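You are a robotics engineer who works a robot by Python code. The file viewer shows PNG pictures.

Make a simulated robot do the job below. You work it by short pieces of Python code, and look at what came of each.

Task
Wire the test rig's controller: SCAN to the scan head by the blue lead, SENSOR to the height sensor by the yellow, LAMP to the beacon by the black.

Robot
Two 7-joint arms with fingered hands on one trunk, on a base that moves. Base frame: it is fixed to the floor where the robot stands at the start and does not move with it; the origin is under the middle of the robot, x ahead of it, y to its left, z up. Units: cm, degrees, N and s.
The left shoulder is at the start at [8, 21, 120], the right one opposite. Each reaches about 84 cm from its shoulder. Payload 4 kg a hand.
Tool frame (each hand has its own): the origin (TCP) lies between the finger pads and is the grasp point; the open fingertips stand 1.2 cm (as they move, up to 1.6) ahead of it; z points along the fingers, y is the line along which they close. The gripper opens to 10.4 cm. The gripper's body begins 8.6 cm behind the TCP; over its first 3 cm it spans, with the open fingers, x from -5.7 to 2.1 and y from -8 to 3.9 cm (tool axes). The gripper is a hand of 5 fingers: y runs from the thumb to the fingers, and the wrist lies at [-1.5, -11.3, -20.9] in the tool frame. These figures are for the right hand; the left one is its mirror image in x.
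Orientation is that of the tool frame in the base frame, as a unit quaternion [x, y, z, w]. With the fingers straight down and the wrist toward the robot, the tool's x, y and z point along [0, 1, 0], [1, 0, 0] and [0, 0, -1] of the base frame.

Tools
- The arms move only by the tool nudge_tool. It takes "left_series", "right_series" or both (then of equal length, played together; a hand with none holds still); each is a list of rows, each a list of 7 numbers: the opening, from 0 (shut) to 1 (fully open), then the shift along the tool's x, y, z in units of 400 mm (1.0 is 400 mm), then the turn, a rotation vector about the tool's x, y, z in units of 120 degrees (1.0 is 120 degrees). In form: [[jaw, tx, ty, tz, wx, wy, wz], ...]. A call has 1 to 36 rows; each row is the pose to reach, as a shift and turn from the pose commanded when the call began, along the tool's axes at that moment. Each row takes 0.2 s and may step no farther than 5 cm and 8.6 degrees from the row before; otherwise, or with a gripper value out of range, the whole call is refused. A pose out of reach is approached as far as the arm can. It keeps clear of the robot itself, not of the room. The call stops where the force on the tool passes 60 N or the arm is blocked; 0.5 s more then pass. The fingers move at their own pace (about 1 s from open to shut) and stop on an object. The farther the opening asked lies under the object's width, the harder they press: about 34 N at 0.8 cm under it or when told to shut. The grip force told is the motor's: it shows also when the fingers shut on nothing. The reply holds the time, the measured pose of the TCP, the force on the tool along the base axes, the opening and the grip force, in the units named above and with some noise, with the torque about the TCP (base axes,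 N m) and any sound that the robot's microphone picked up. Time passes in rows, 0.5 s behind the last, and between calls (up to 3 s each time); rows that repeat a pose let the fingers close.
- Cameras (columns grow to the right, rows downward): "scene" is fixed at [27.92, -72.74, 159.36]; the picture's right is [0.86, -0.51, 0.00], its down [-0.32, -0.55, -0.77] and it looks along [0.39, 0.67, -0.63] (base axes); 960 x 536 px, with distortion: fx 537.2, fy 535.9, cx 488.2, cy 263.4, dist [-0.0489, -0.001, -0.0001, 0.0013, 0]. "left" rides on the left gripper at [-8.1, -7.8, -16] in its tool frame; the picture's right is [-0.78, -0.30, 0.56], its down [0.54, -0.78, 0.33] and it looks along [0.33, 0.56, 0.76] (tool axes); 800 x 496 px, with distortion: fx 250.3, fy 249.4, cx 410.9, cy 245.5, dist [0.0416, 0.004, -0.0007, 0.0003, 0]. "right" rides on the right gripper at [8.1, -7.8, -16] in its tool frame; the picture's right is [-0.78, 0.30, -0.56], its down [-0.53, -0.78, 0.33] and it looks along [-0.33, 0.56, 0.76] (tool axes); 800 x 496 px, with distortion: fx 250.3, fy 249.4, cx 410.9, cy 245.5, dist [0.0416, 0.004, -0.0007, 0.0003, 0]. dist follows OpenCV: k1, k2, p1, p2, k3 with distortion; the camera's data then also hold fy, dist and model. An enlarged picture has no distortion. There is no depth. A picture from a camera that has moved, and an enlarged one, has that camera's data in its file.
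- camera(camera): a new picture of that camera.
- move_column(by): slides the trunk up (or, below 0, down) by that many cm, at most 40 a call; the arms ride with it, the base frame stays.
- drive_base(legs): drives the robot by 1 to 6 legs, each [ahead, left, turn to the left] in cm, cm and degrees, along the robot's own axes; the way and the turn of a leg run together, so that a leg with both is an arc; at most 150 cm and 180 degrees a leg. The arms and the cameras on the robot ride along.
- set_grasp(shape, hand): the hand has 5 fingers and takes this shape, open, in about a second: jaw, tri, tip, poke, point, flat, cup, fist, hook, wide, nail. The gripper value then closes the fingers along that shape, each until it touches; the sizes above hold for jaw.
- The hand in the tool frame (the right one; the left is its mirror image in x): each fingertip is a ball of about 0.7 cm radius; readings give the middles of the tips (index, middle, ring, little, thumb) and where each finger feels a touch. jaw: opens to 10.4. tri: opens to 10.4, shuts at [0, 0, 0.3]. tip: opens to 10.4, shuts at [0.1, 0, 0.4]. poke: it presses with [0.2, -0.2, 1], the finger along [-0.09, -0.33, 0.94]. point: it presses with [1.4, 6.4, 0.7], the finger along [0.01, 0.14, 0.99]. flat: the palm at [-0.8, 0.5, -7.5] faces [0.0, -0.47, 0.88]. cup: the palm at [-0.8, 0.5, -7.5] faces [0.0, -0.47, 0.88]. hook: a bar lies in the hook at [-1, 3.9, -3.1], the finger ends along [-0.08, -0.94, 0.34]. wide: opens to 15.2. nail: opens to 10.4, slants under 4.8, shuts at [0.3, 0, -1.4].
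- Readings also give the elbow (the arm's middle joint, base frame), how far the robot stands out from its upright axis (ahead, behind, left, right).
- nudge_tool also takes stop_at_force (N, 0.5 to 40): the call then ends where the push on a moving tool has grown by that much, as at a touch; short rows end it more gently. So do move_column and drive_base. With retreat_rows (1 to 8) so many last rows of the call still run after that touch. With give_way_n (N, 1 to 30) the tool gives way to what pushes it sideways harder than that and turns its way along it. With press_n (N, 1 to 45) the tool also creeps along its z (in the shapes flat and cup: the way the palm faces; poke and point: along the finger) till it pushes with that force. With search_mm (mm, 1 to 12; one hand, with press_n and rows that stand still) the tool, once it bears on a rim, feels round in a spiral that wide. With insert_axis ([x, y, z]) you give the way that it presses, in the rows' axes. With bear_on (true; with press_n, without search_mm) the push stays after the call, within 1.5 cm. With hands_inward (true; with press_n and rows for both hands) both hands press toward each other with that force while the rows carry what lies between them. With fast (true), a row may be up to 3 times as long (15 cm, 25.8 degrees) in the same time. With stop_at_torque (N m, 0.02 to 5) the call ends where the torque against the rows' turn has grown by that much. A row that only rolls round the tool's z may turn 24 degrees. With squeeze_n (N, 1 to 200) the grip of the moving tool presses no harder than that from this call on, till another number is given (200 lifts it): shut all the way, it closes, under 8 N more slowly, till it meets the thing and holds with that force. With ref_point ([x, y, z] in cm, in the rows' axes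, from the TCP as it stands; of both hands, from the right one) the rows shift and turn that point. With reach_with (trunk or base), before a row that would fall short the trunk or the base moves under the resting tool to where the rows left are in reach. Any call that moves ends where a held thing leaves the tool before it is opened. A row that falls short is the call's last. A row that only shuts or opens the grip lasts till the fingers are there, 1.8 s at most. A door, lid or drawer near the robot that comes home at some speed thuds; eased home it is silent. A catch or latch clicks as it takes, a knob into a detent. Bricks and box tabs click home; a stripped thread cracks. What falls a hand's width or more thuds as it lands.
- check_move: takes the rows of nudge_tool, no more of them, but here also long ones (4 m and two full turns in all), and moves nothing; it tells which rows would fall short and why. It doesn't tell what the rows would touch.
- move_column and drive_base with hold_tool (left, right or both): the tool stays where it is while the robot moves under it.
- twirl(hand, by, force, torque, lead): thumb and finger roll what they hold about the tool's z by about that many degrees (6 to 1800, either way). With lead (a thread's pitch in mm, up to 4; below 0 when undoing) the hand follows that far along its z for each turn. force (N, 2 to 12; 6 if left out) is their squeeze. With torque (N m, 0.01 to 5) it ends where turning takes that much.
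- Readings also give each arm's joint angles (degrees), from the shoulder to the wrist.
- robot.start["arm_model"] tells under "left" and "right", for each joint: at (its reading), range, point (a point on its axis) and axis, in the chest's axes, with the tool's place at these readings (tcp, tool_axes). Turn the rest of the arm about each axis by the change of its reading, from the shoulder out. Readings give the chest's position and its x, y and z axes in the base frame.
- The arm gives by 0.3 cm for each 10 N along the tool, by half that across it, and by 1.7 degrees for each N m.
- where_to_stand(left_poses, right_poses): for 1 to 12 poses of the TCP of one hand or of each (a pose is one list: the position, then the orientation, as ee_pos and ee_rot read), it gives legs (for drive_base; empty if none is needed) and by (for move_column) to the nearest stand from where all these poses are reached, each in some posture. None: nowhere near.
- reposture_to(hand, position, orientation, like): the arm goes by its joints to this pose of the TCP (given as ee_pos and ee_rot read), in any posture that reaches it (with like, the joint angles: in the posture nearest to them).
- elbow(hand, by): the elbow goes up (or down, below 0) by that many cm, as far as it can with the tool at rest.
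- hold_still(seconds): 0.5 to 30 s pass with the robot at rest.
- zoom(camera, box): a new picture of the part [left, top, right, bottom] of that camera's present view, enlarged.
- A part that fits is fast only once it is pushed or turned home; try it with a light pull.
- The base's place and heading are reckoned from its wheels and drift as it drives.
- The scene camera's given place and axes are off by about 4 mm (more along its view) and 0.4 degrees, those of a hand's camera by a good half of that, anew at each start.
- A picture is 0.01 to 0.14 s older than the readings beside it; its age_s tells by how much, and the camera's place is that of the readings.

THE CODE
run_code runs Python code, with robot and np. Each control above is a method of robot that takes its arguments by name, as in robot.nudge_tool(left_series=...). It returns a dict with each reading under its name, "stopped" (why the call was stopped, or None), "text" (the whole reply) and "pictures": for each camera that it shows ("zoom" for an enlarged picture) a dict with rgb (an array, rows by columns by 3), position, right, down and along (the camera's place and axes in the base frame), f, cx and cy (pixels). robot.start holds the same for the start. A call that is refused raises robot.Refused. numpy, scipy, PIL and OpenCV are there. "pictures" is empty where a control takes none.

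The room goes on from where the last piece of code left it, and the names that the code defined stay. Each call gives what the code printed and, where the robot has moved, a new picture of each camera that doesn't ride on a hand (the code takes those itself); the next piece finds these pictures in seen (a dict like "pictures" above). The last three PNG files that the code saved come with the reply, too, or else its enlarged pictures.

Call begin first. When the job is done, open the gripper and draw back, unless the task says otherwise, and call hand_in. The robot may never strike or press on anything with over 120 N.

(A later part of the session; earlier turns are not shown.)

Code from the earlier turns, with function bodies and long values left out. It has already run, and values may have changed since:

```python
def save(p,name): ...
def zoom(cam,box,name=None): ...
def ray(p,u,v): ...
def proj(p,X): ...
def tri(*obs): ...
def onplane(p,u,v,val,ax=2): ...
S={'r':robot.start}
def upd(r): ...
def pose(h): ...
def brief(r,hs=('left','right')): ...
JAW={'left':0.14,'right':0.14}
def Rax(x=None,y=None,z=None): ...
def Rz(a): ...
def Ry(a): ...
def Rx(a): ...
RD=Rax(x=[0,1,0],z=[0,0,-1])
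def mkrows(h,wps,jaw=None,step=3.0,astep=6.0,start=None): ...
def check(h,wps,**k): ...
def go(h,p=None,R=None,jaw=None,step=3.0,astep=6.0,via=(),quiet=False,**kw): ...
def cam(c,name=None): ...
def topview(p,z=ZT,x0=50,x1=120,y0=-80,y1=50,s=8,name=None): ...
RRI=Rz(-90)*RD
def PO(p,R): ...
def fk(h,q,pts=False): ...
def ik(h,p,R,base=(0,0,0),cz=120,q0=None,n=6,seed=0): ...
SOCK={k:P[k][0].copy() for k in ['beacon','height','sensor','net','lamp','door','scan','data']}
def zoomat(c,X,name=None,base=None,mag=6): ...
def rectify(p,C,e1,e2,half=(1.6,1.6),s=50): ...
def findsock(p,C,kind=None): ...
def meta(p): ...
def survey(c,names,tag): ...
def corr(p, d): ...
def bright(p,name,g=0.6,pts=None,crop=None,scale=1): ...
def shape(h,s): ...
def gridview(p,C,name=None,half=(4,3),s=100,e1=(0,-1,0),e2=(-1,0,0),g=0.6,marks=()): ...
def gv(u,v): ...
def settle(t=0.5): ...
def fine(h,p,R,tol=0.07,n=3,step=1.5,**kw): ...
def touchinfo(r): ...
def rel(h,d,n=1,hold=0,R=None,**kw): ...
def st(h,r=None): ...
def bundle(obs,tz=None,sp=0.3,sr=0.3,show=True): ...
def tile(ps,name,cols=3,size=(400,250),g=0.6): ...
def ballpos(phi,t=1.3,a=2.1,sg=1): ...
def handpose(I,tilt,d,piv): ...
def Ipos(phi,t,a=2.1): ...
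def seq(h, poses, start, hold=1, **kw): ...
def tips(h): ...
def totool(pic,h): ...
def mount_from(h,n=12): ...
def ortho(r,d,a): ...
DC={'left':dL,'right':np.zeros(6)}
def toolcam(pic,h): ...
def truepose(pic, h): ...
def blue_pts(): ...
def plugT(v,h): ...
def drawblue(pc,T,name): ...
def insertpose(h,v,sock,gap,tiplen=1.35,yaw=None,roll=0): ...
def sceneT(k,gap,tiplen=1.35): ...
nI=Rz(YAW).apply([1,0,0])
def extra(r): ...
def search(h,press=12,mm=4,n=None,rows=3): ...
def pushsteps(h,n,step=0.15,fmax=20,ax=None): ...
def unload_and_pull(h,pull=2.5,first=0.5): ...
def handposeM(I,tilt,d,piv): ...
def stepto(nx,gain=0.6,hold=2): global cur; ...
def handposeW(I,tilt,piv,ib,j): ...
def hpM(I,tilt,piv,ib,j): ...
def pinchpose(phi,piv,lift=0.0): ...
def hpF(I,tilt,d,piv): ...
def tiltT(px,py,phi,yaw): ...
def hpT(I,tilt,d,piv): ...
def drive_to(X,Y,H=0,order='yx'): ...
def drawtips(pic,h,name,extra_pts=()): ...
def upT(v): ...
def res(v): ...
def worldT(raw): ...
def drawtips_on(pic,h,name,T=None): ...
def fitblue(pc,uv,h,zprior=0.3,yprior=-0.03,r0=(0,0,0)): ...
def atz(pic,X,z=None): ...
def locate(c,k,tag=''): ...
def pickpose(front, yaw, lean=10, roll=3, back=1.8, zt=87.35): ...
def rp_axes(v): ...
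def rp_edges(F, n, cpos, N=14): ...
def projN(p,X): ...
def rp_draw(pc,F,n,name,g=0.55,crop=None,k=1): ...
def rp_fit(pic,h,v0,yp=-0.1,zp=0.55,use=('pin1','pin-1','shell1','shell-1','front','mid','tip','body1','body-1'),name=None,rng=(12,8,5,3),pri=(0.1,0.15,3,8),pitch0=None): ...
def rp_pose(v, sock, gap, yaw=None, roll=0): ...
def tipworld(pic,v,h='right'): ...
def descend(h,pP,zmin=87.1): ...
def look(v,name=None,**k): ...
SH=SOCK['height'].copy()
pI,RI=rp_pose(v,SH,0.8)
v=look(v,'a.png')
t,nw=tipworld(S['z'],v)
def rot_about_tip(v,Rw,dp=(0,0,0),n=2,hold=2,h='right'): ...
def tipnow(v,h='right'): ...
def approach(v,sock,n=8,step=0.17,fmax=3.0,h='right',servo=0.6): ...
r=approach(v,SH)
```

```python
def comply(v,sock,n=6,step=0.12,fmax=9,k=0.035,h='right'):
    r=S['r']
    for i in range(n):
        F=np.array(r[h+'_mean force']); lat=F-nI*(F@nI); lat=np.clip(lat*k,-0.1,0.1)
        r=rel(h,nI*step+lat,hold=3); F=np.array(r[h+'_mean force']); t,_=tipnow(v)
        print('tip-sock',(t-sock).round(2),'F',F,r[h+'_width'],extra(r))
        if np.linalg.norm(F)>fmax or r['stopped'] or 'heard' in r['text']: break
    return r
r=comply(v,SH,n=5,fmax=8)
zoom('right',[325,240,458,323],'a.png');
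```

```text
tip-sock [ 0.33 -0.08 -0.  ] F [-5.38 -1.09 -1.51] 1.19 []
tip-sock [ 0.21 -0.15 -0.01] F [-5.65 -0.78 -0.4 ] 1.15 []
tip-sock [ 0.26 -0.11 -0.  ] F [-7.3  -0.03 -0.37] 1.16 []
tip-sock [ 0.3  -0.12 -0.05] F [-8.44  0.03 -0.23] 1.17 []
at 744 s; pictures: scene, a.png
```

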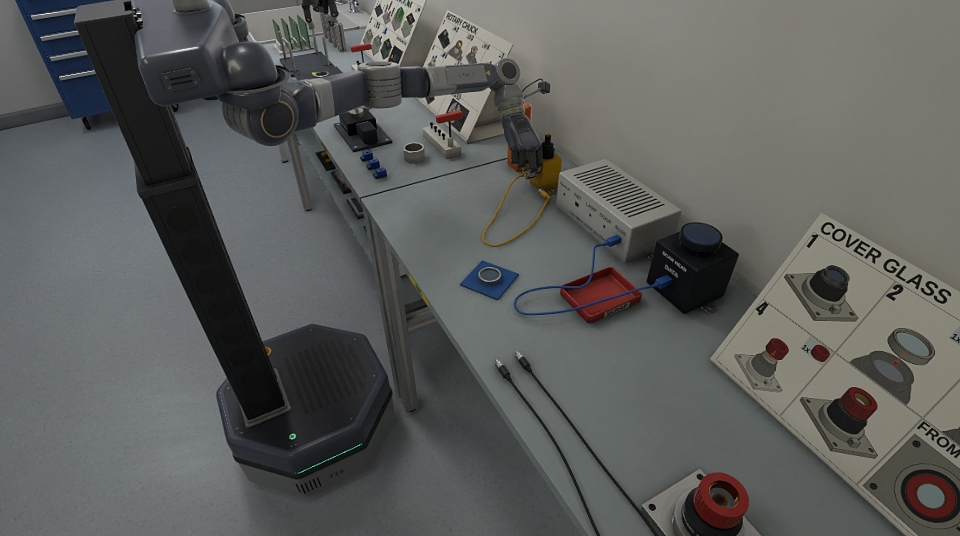

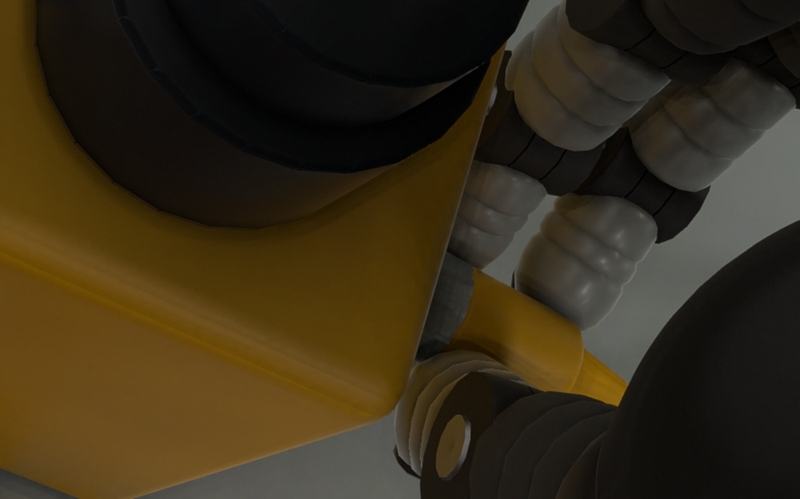

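```python
r=rel('right',[0,0,0],hold=2,squeeze_n=18); st('right',r)
r=search('right',12,3); print(tipnow(v)[0]-SH, r['right_fingertips'])
zoom('right',[325,240,458,323],'a.png');
zs=zoomat('scene',[98,24.7,91],'c.png',mag=12);
```

```text
p [95.06, 24.77, 91.45] F [-8.8, -0.02, -0.12] w 1.1 g 18.0 ['right_touch: [[0.79, 0.83, 0.36], [-0.93, 0.81, 0.37], -, -, [0.04, -0.61, 0.25]]']
p [95.39, 24.58, 91.57] F [-5.48, 1.72, 0.45] w 0.92 g 18.0 ['right_touch: [[0.87, 0.79, 0.5], [-0.93, 0.79, 0.39], -, -, [0.12, -0.57, 0.34]]', 'the right tool went since the first touch: [0.15, -0.1, 0.26]']
['the right tool went since the first touch: [0.15, -0.1, 0.26]'] [0.01, 0.02, 0.05]
[ 0.64012094 -0.26816964  0.07676021] [[0.9, 1.23, 0.37], [-0.95, 1.32, 0.27], [-2.53, -0.5, -6.53], [-3.62, -0.5, -7.12], [0.02, -1.07, 0.16]]
at 761 s; pictures: scene, a.png, c.png
```

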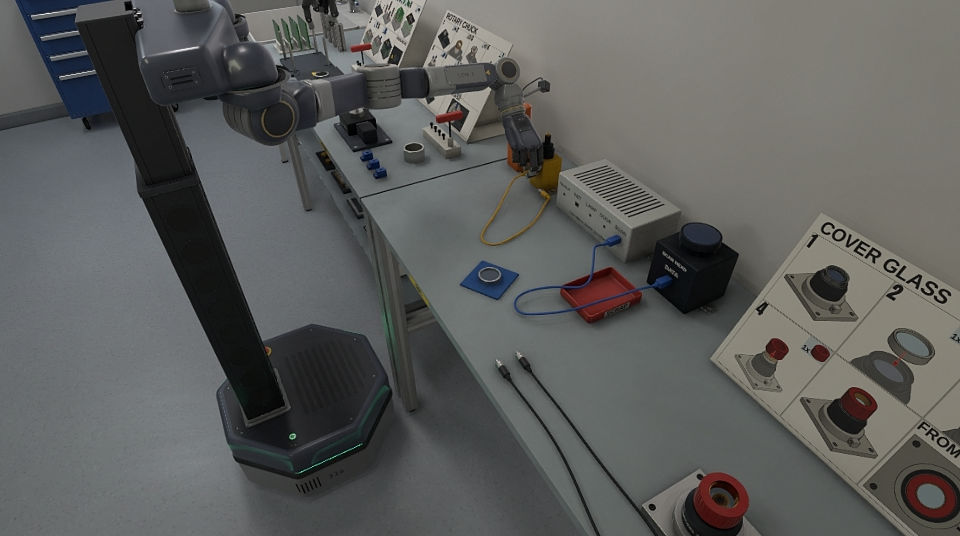

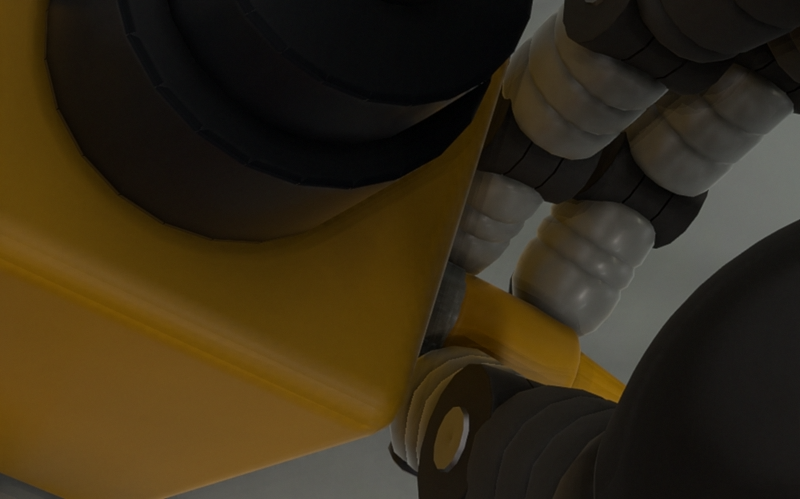

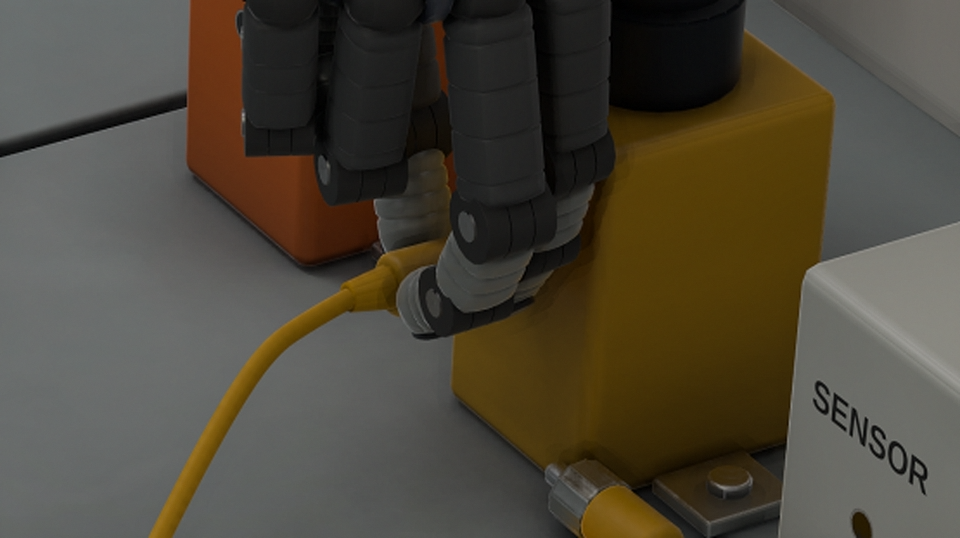

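```python
r=comply(v,SH,n=10,step=0.14,fmax=17); print(r['right_touch'],r['right_moment'])
zoom('right',[325,240,458,323],'a.png');
zs=zoomat('scene',[98,24.7,91],'c.png',mag=12);
```

```text
tip-sock [ 0.68 -0.27  0.05] F [-6.85  0.86 -0.27] 0.9 []
tip-sock [ 0.72 -0.25  0.08] F [-8.92  0.39 -0.03] 0.9 []
tip-sock [ 0.86 -0.34  0.12] F [-8.98  0.68 -0.14] 0.9 []
tip-sock [ 0.94 -0.22  0.16] F [-8.91  0.35  0.02] 0.91 ['heard: snap']
[[0.79, 0.68, 0.56], [-1.05, 0.88, 0.43], None, None, [0.07, -0.63, 0.43]] [0.02, 0.04, 0.02]
at 765 s; pictures: scene, a.png, c.png
```

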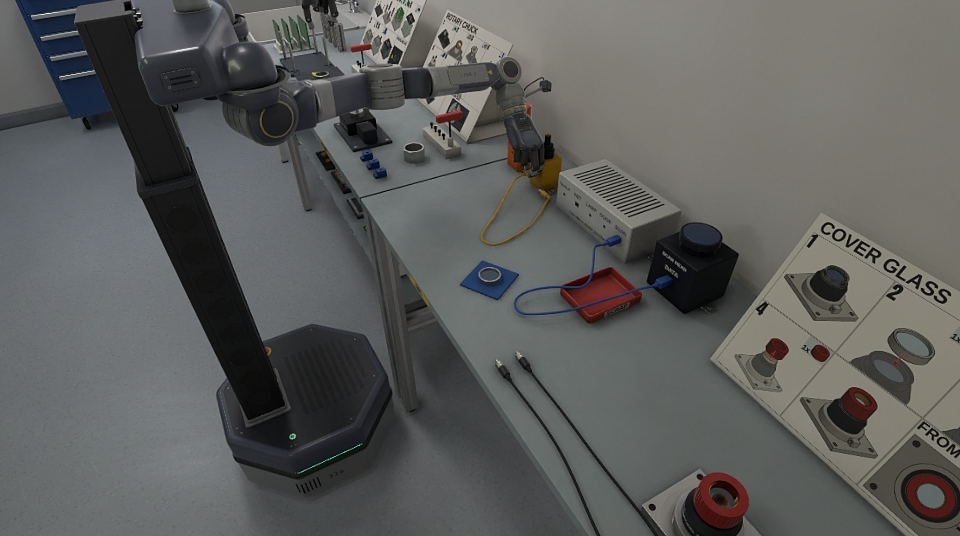

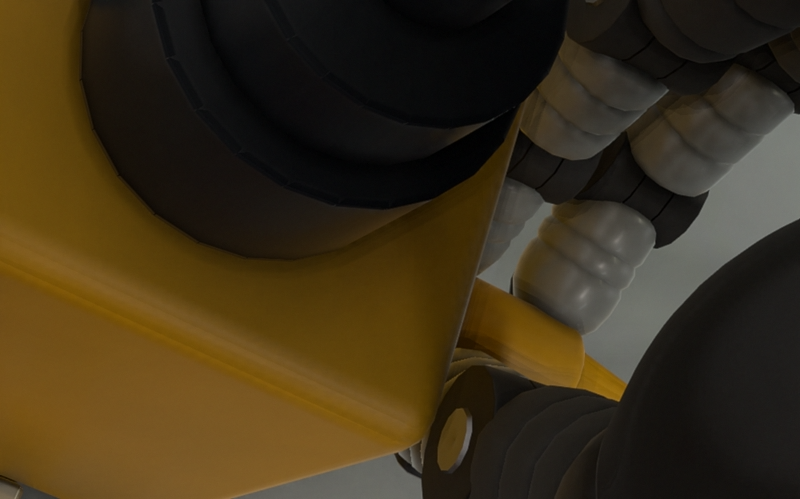

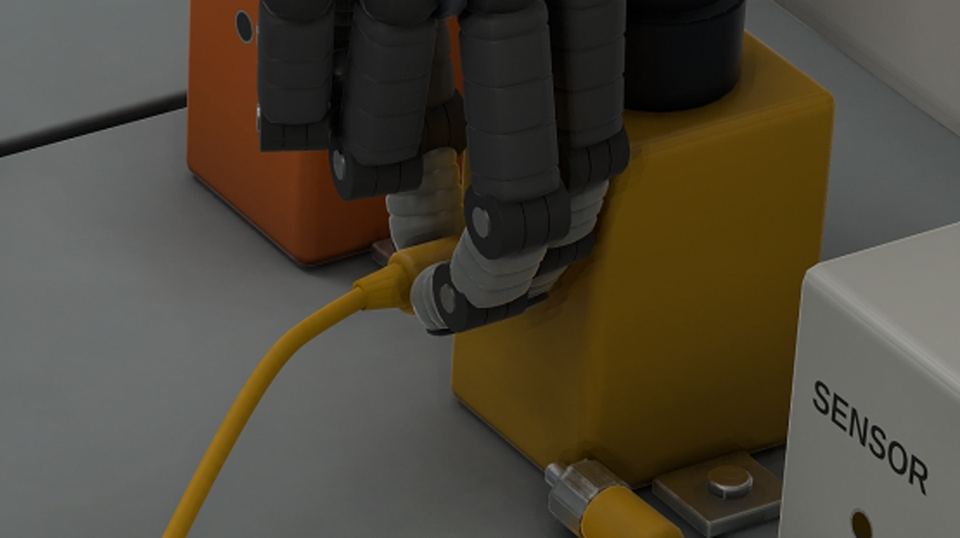

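```python
r=comply(v,SH,n=5,step=0.14,fmax=13.5); print(r['right_touch'])
def unload_and_pull(h,pull=2.5,first=0.5,sq=18):
    r=rel(h,-nI*first,n=3,hold=3,squeeze_n=sq); st(h,r)
    for i in range(14):
        F=np.array(r[h+'_mean force'])
        if F@nI>pull: break
        r=rel(h,-nI*(0.15 if F@nI<-3 else 0.08),hold=3); print(r[h+'_ee_pos'],r[h+'_mean force'],extra(r))
    r=rel(h,nI*0.15,hold=3); print('relaxed',r[h+'_ee_pos'],r[h+'_mean force'],extra(r))
unload_and_pull('right')
```

```text
tip-sock [ 1.05 -0.23  0.11] F [-11.61   0.78   0.48] 0.93 []
tip-sock [ 1.09 -0.24  0.1 ] F [-13.5    1.04   0.77] 0.93 []
[[0.74, 0.79, 0.49], [-0.98, 0.74, 0.36], None, None, [-0.03, -0.6, 0.35]]
p [95.76, 24.66, 91.47] F [-5.99, -0.62, -0.09] w 0.93 g 18.0 ['right_touch: [[0.82, 0.76, 0.45], [-1.03, 0.79, 0.36], -, -, [0.11, -0.64, 0.35]]']
[95.68, 24.64, 91.59] [-2.02, -0.96, -1.22] []
[95.66, 24.69, 91.59] [-1.58, -1.54, -1.28] []
[95.61, 24.78, 91.63] [1.04, -1.62, -0.56] []
[95.6, 24.78, 91.64] [3.05, -1.23, -1.26] []
relaxed [95.64, 24.77, 91.64] [2.19, -1.21, -0.96] []
at 773 s; pictures: scene
```

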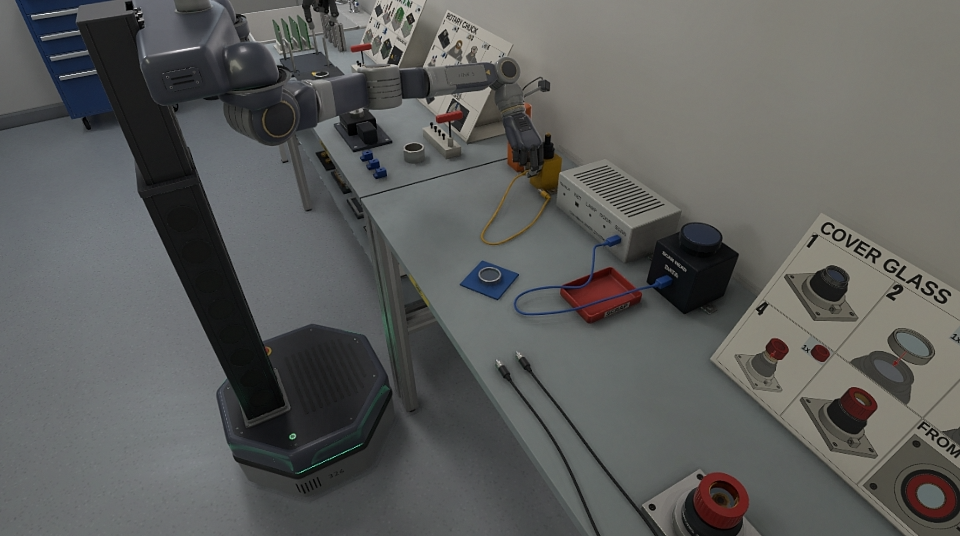

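```python
def release(h='right'):
    JAW[h]=0.25; r=rel(h,[0,0,0],hold=3); st(h,r)
    r=rel(h,-nI*0.7,n=2); st(h,r)
    r=rel(h,[-1,0,4.0],n=5); st(h,r)
release()
r=go('right',[88,20,97],Ry(-15)*RRI); settle()
pA=cam('right','a.png')
zoomat('right',SH+[-1.5,0,0],'b.png',base=pA,mag=6)
zs=zoomat('scene',[96,20,89],'c.png',mag=7);
```

```text
p [95.63, 24.83, 91.68] F [0.22, -0.59, -0.23] w 2.69 g 0.1 []
p [94.93, 24.58, 91.63] F [0.6, 0.0, -0.6] w 2.69 g 0.1 []
p [94.01, 24.55, 95.68] F [0.2, 0.0, -0.7] w 2.69 g 0.0 []
t=778.5 stopped=None
 right p=[87.97, 20.05, 96.84] q=[0.992, 0.002, 0.129, -0.001] F=[-0.7, 0.6, -0.7] M=[0.0, 0.0, 0.0] w=2.69 g=0.1
at 779 s; pictures: scene, a.png, b.png, c.png
```

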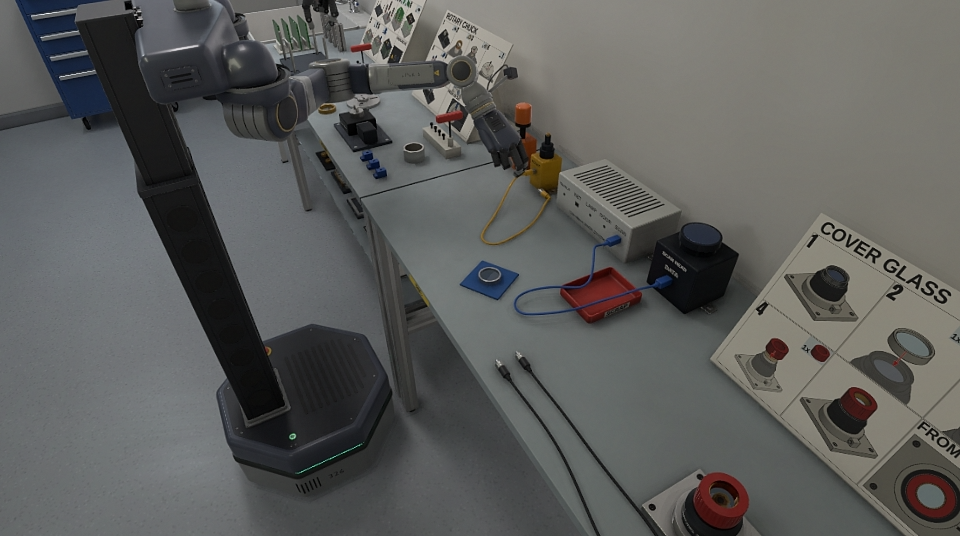

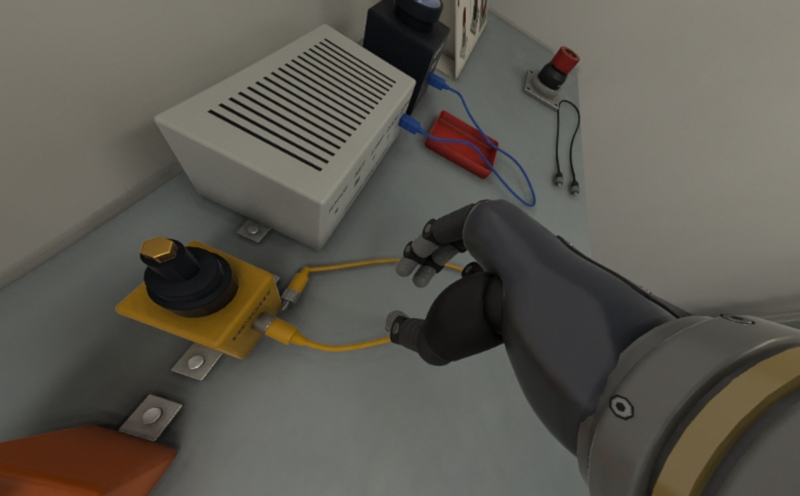

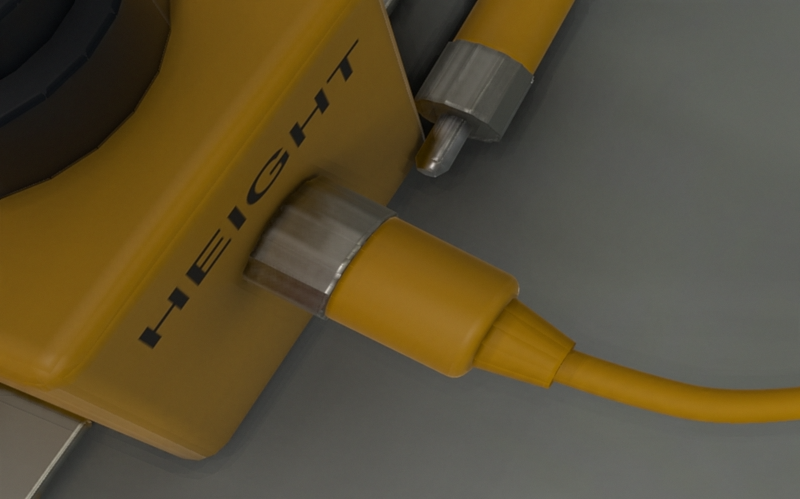

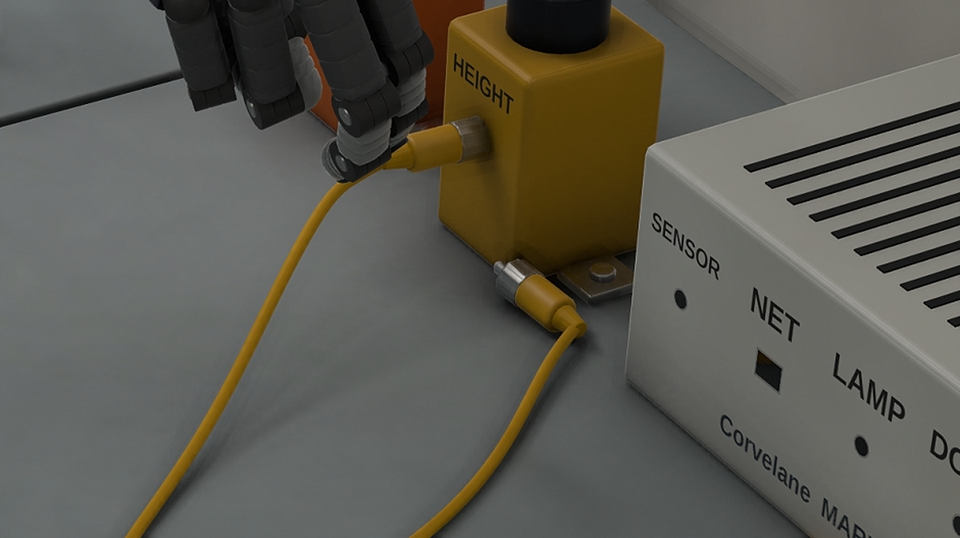

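```python
r=go('right',[84,17,98],Ry(-8)*RD); 
shape('right','point'); settle()
print(S['r']['right_fingertips'],S['r']['right_joint angles'])
pA=cam('right','a.png')
pz=zoomat('right',[96,19,86.7],None,base=pA,mag=4)
gridview(corr(pz,DC['right']),[96,19,86.78],'b.png',half=(7,6),s=70);
zs=zoomat('scene',[87,14,94],'c.png',mag=5);
```

```text
t=782.6 stopped=None
 right p=[83.94, 17.06, 98.13] q=[0.706, 0.705, 0.052, 0.05] F=[0.4, -0.2, -0.4] M=[-0.01, 0.01, 0.0] w=2.69 g=0.1
[[1.39, 6.6, -0.2], [-0.96, -0.65, -5.52], [-2.46, -1.05, -5.82], [-3.85, -1.09, -6.24], [1.92, 3.26, -2.72]] 0.0
[[1.43, 6.23, -0.05], [-1.04, -0.67, -5.69], [-2.54, -1.05, -6.2], [-3.75, -1.0, -6.66], [1.79, 3.15, -2.71]] [-33.5, 81.8, 88.4, 103.7, -39.4, -78.6, -72.8]
at 785 s; pictures: scene, a.png, b.png, c.png
```

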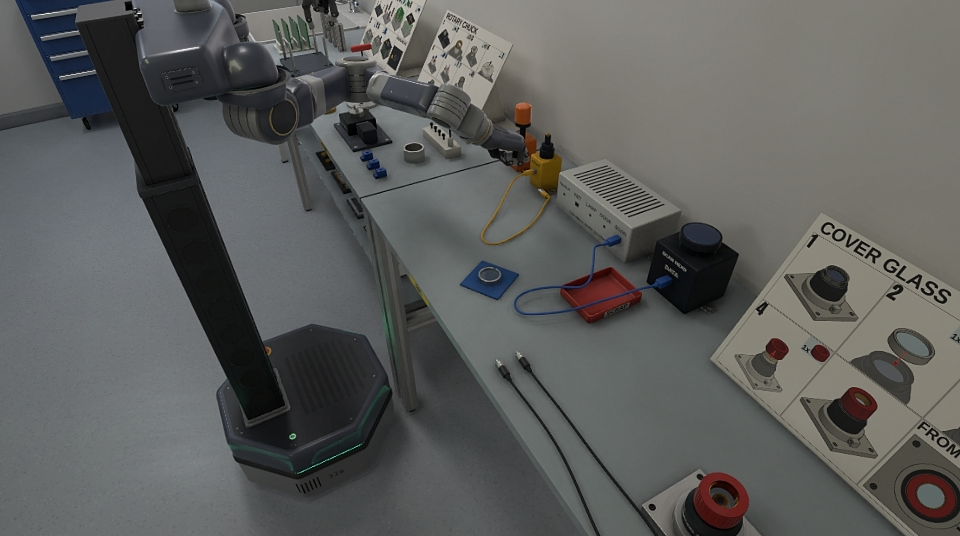

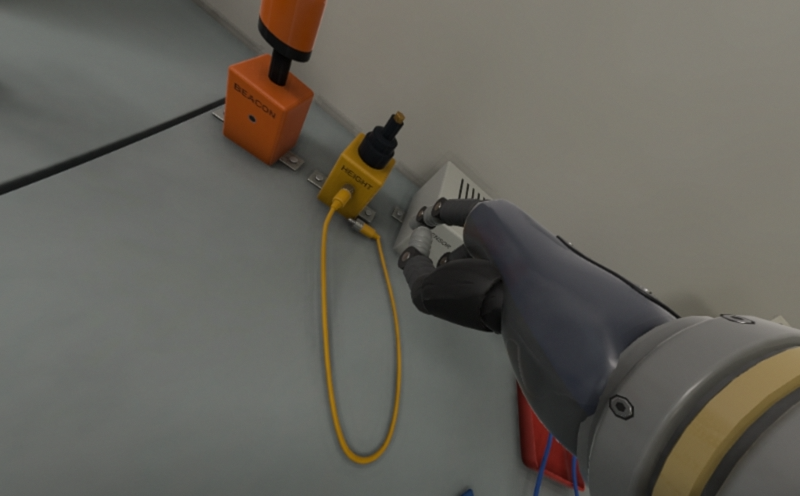

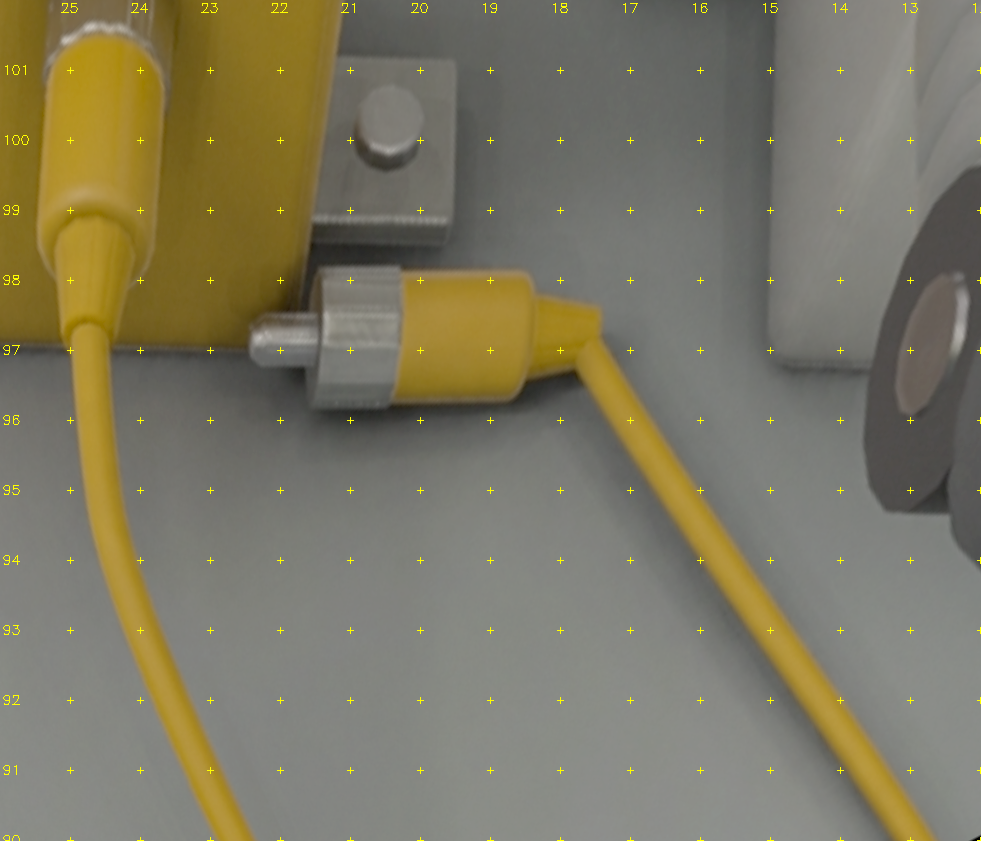

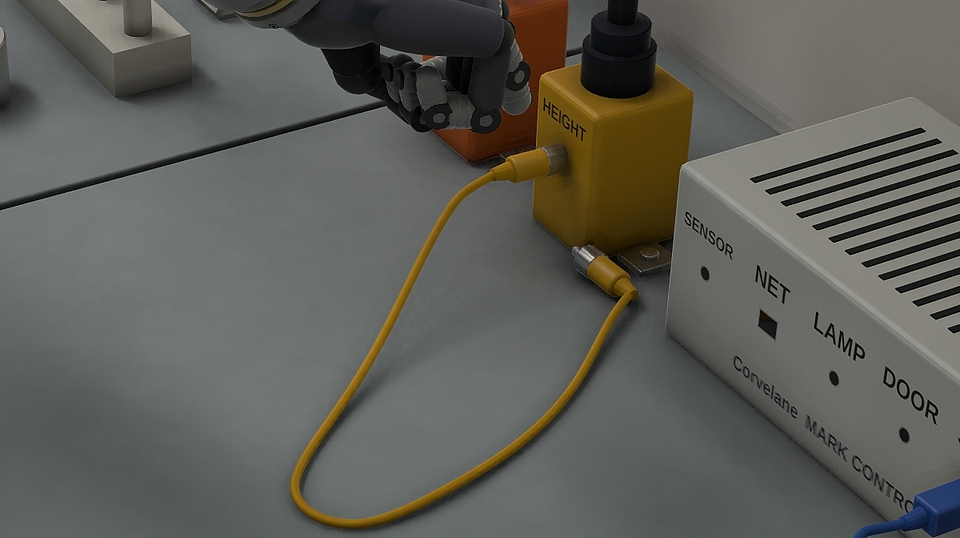

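```python
Rq=Ry(-4)*RD; ft=np.array([1.43,6.25,-0.05])
def fp(X,R=Rq): return np.array(X,float)-R.apply(ft)
r=go('right',fp([99.0,18.5,97.5]),Rq,step=2); 
r=go('right',fp([99.0,18.5,90.0]),Rq,step=1,stop_at_force=4); r=settle(); st('right',r)
p,R=pose('right'); print(p+R.apply(r['right_fingertips'][0]))
zoom('right',[330,160,530,284],'a.png')
zs=zoomat('scene',[97,18,89],'c.png',mag=7);
```

```text
t=786.2 stopped=None
 right p=[92.8, 16.84, 96.87] q=[0.706, 0.707, 0.023, 0.025] F=[-0.5, -0.4, 0.6] M=[0.02, -0.02, -0.02] w=9.6 g=0.0
t=789.6 stopped=None
 right p=[92.52, 17.04, 89.59] q=[0.706, 0.707, 0.026, 0.024] F=[-0.6, -0.2, -0.5] M=[0.02, 0.03, -0.01] w=9.6 g=0.0
p [92.57, 17.04, 89.54] F [0.27, -0.33, 0.01] w 9.6 g 0.0 []
[98.77871292 18.47803276 90.03421211]
at 790 s; pictures: scene, a.png, c.png
```

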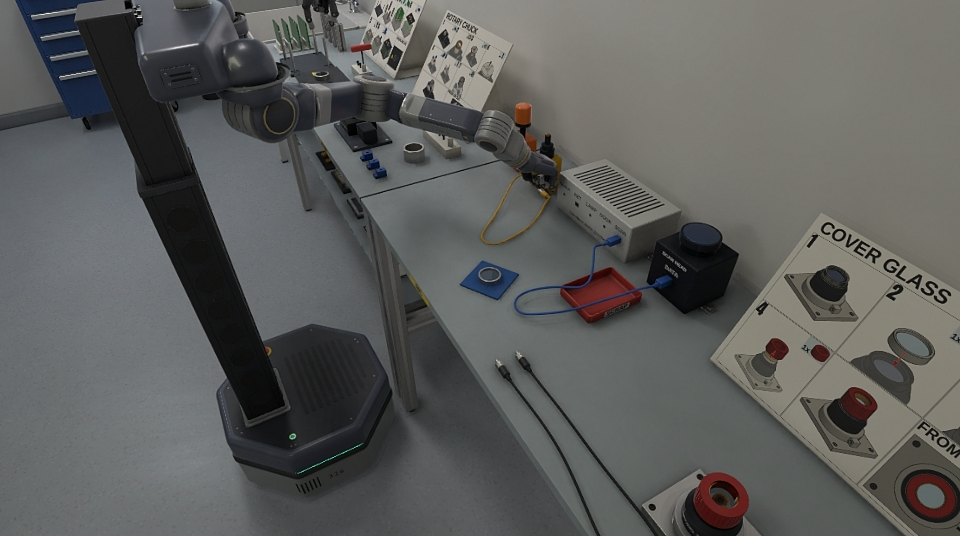

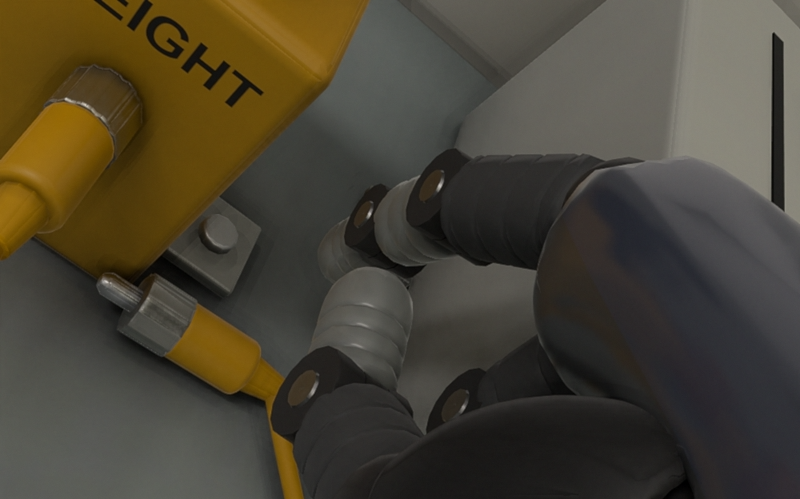

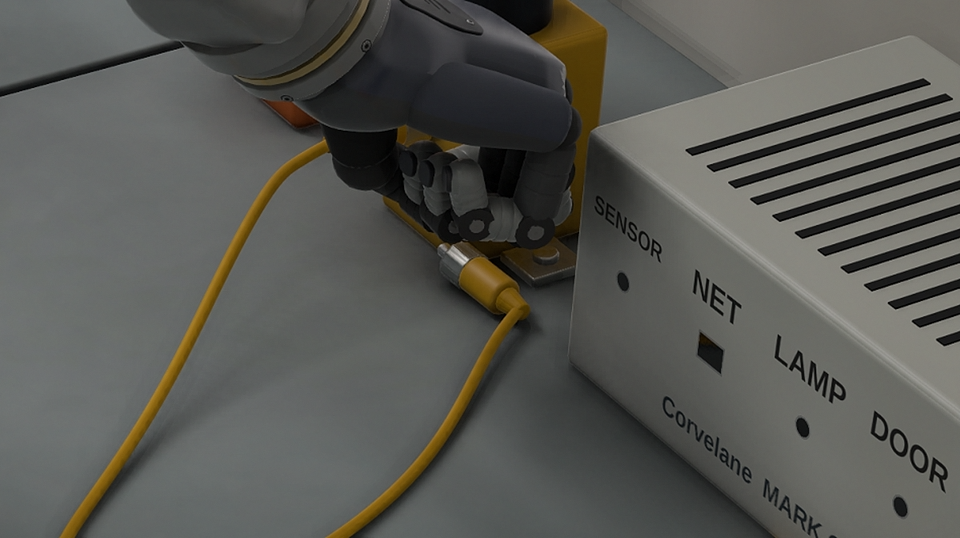

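```python
r=go('right',fp([98.95,18.6,87.15]),Rq,step=0.6,stop_at_force=4); r=settle(); st('right',r)
p,R=pose('right'); print(p+R.apply(r['right_fingertips'][0]))
zoom('right',[330,160,530,284],'a.png')
if p[2]<87.0 and np.linalg.norm(r['right_mean force'])<3:
    r=rel('right',[-3.5,0,0],n=8,stop_at_force=5); st('right',r)
zoom('right',[330,160,530,284],'b.png')
zs=zoomat('scene',[95,18,89],'c.png',mag=7);
```

```text
t=791.7 stopped=None
 right p=[92.9, 17.49, 86.66] q=[0.706, 0.707, 0.026, 0.024] F=[0.0, 0.0, -0.5] M=[0.0, 0.01, 0.0] w=9.6 g=0.1
p [92.87, 17.46, 86.67] F [-0.38, -0.04, 0.38] w 9.6 g 0.0 []
[99.07871292 18.89803276 87.16421211]
p [89.44, 17.46, 86.69] F [-0.5, -0.1, -0.1] w 9.6 g 0.0 []
at 794 s; pictures: scene, a.png, b.png, c.png
```

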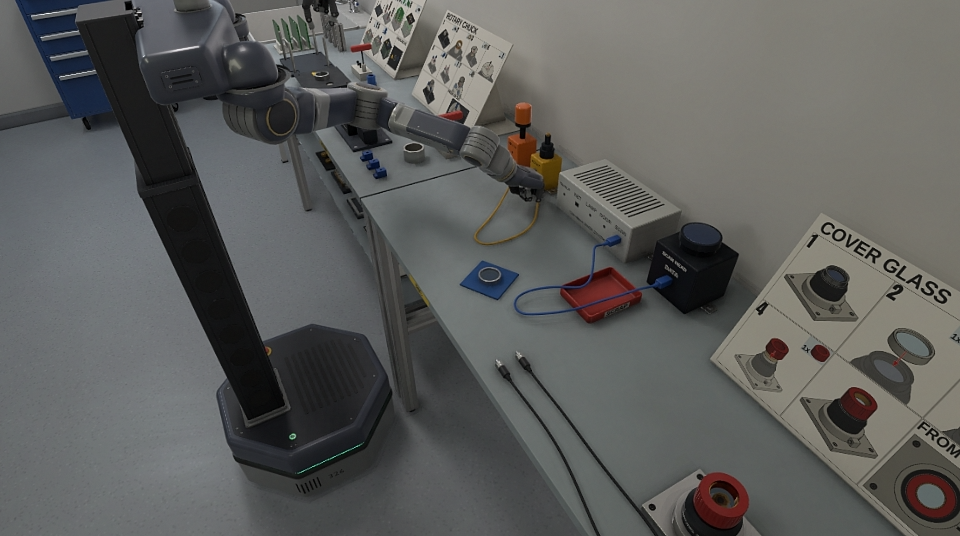

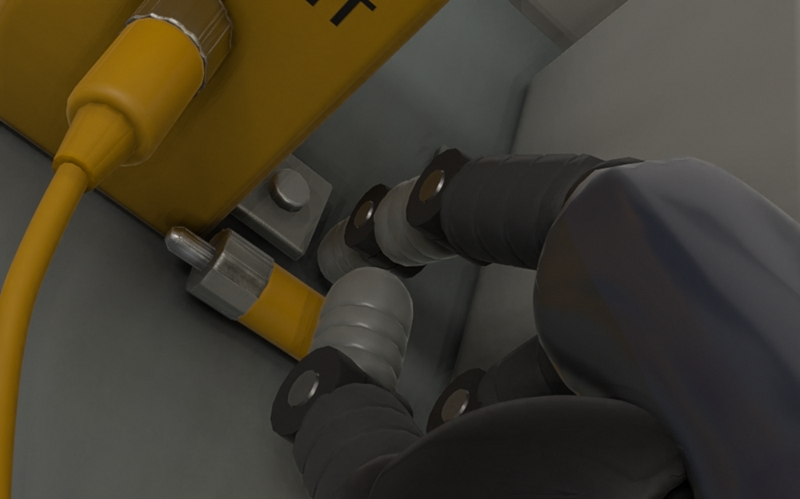

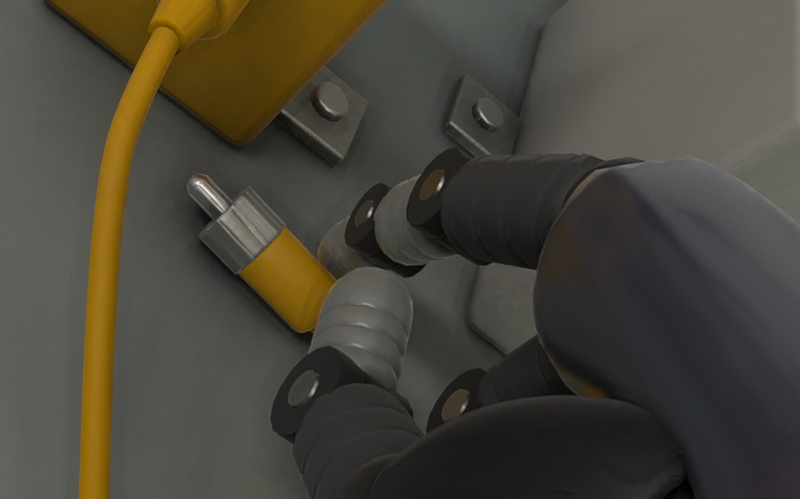

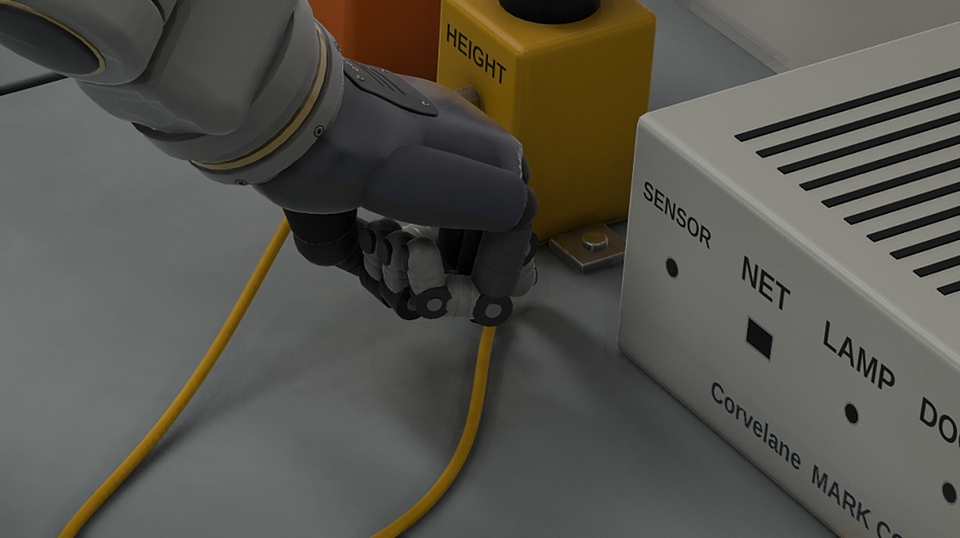

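```python
r=rel('right',[-3.0,-0.6,0],n=8,stop_at_force=5); st('right',r)
zoom('right',[330,160,530,284],'b.png')
r=rel('right',[0.4,-0.3,0.3],n=1); r=rel('right',[0,0,8],n=5); st('right',r)
r=go('right',[86,12,96],Rz(-40)*RD,quiet=True); shape('right','tri'); JAW['right']=0.22; rel('right',[0,0,0],hold=2); settle()
pA=cam('right','a.png')
pz=zoomat('right',[92,18,86.7],None,base=pA,mag=3.5)
gridview(corr(pz,DC['right']),[92,18,86.78],'c.png',half=(7,6),s=70);
```

```text
p [86.39, 16.77, 87.06] F [1.1, -0.4, -1.7] w 9.6 g 0.0 []
p [86.76, 16.4, 95.12] F [0.6, 0.2, 0.1] w 9.6 g 0.1 []
[[0.88, 5.94, 0.3], [-0.85, 5.48, 0.42], [-2.5, -0.7, -5.81], [-3.59, -0.89, -6.2], [0.13, -5.71, 0.23]] 9.44
at 804 s; pictures: scene, b.png, a.png, c.png
```

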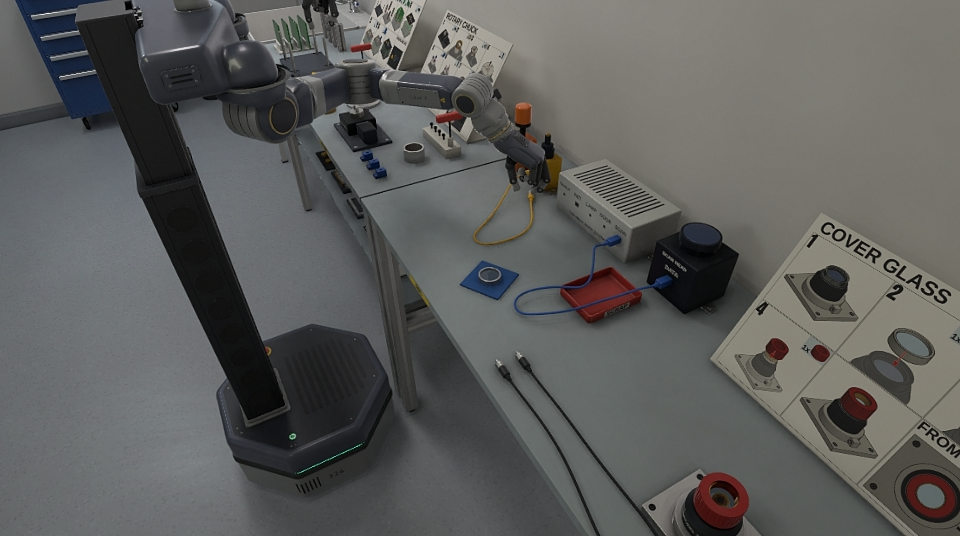

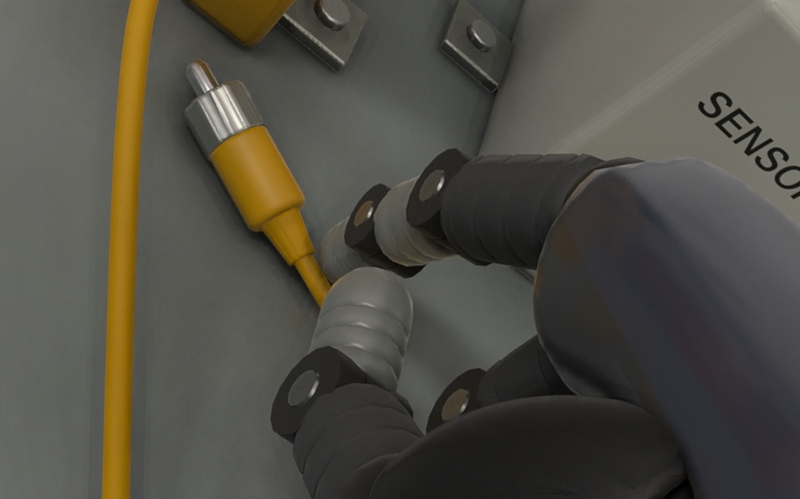

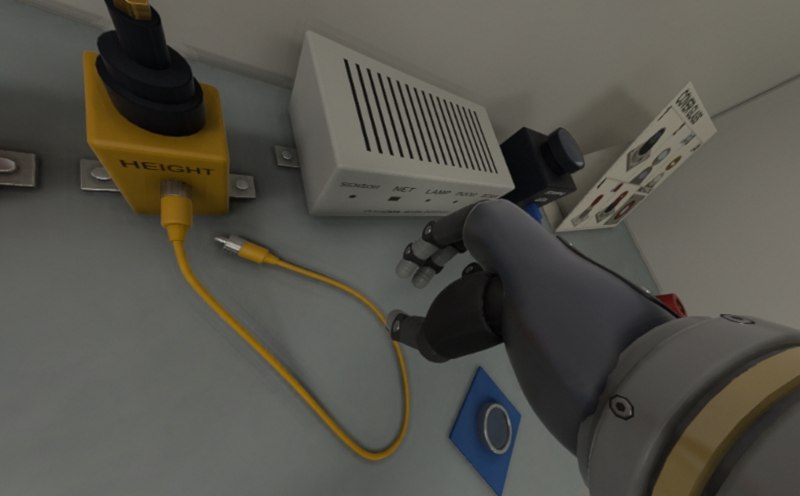

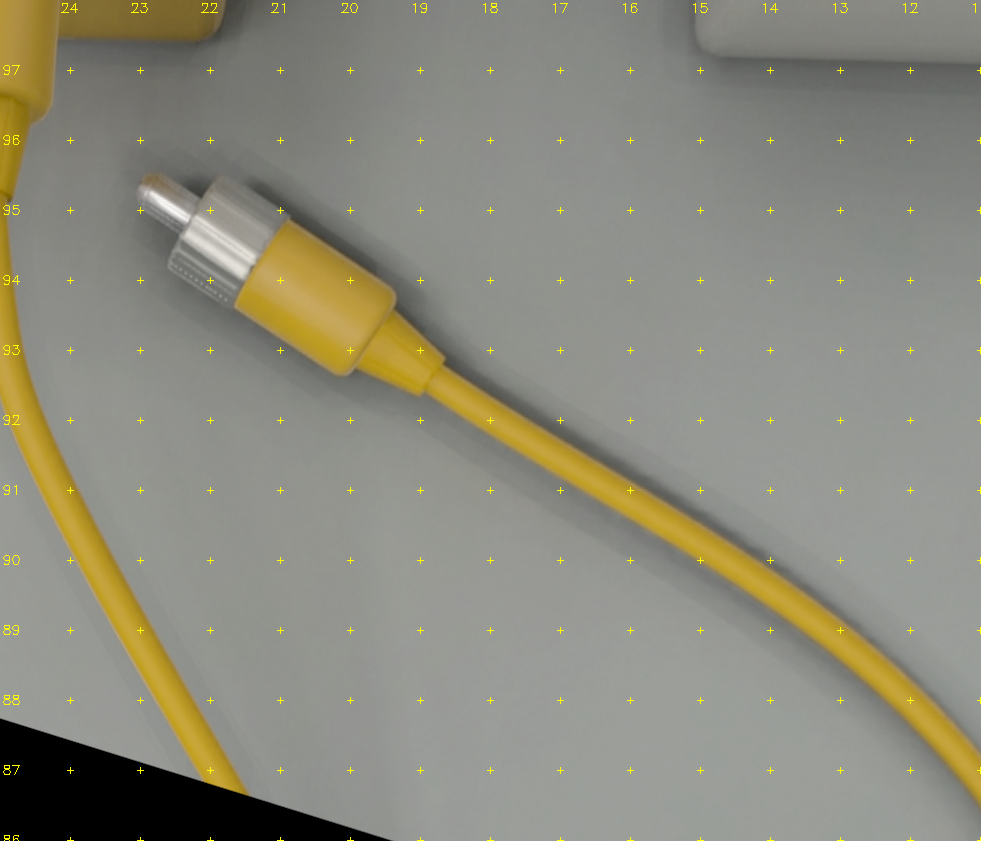

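```python
pP,RP=pickpose([94.85,22.22],56.8,lean=1,roll=-0.5,back=2.05,zt=87.2); print(pP)
r=go('right',pP+[-0.5,0,7.5],RP,step=2,jaw=0.22,quiet=True); 
r=go('right',pP+[0,0,2.5],RP,step=1,quiet=True,stop_at_force=4); r=settle(); st('right',r)
pz=zoom('right',[325,240,458,323])
gridview(corr(pz,DC['right']),[94,21,86.78],'a.png',half=(3,3),s=130,marks=[pP]);
cam('right','b.png');
zs=zoomat('scene',[95,18,89],'c.png',mag=7);
```

```text
[93.75180799 20.48142348 87.2       ]
p [93.67, 20.57, 89.66] F [-0.21, -0.04, 0.45] w 2.24 g 0.0 []
at 809 s; pictures: scene, a.png, b.png, c.png
```

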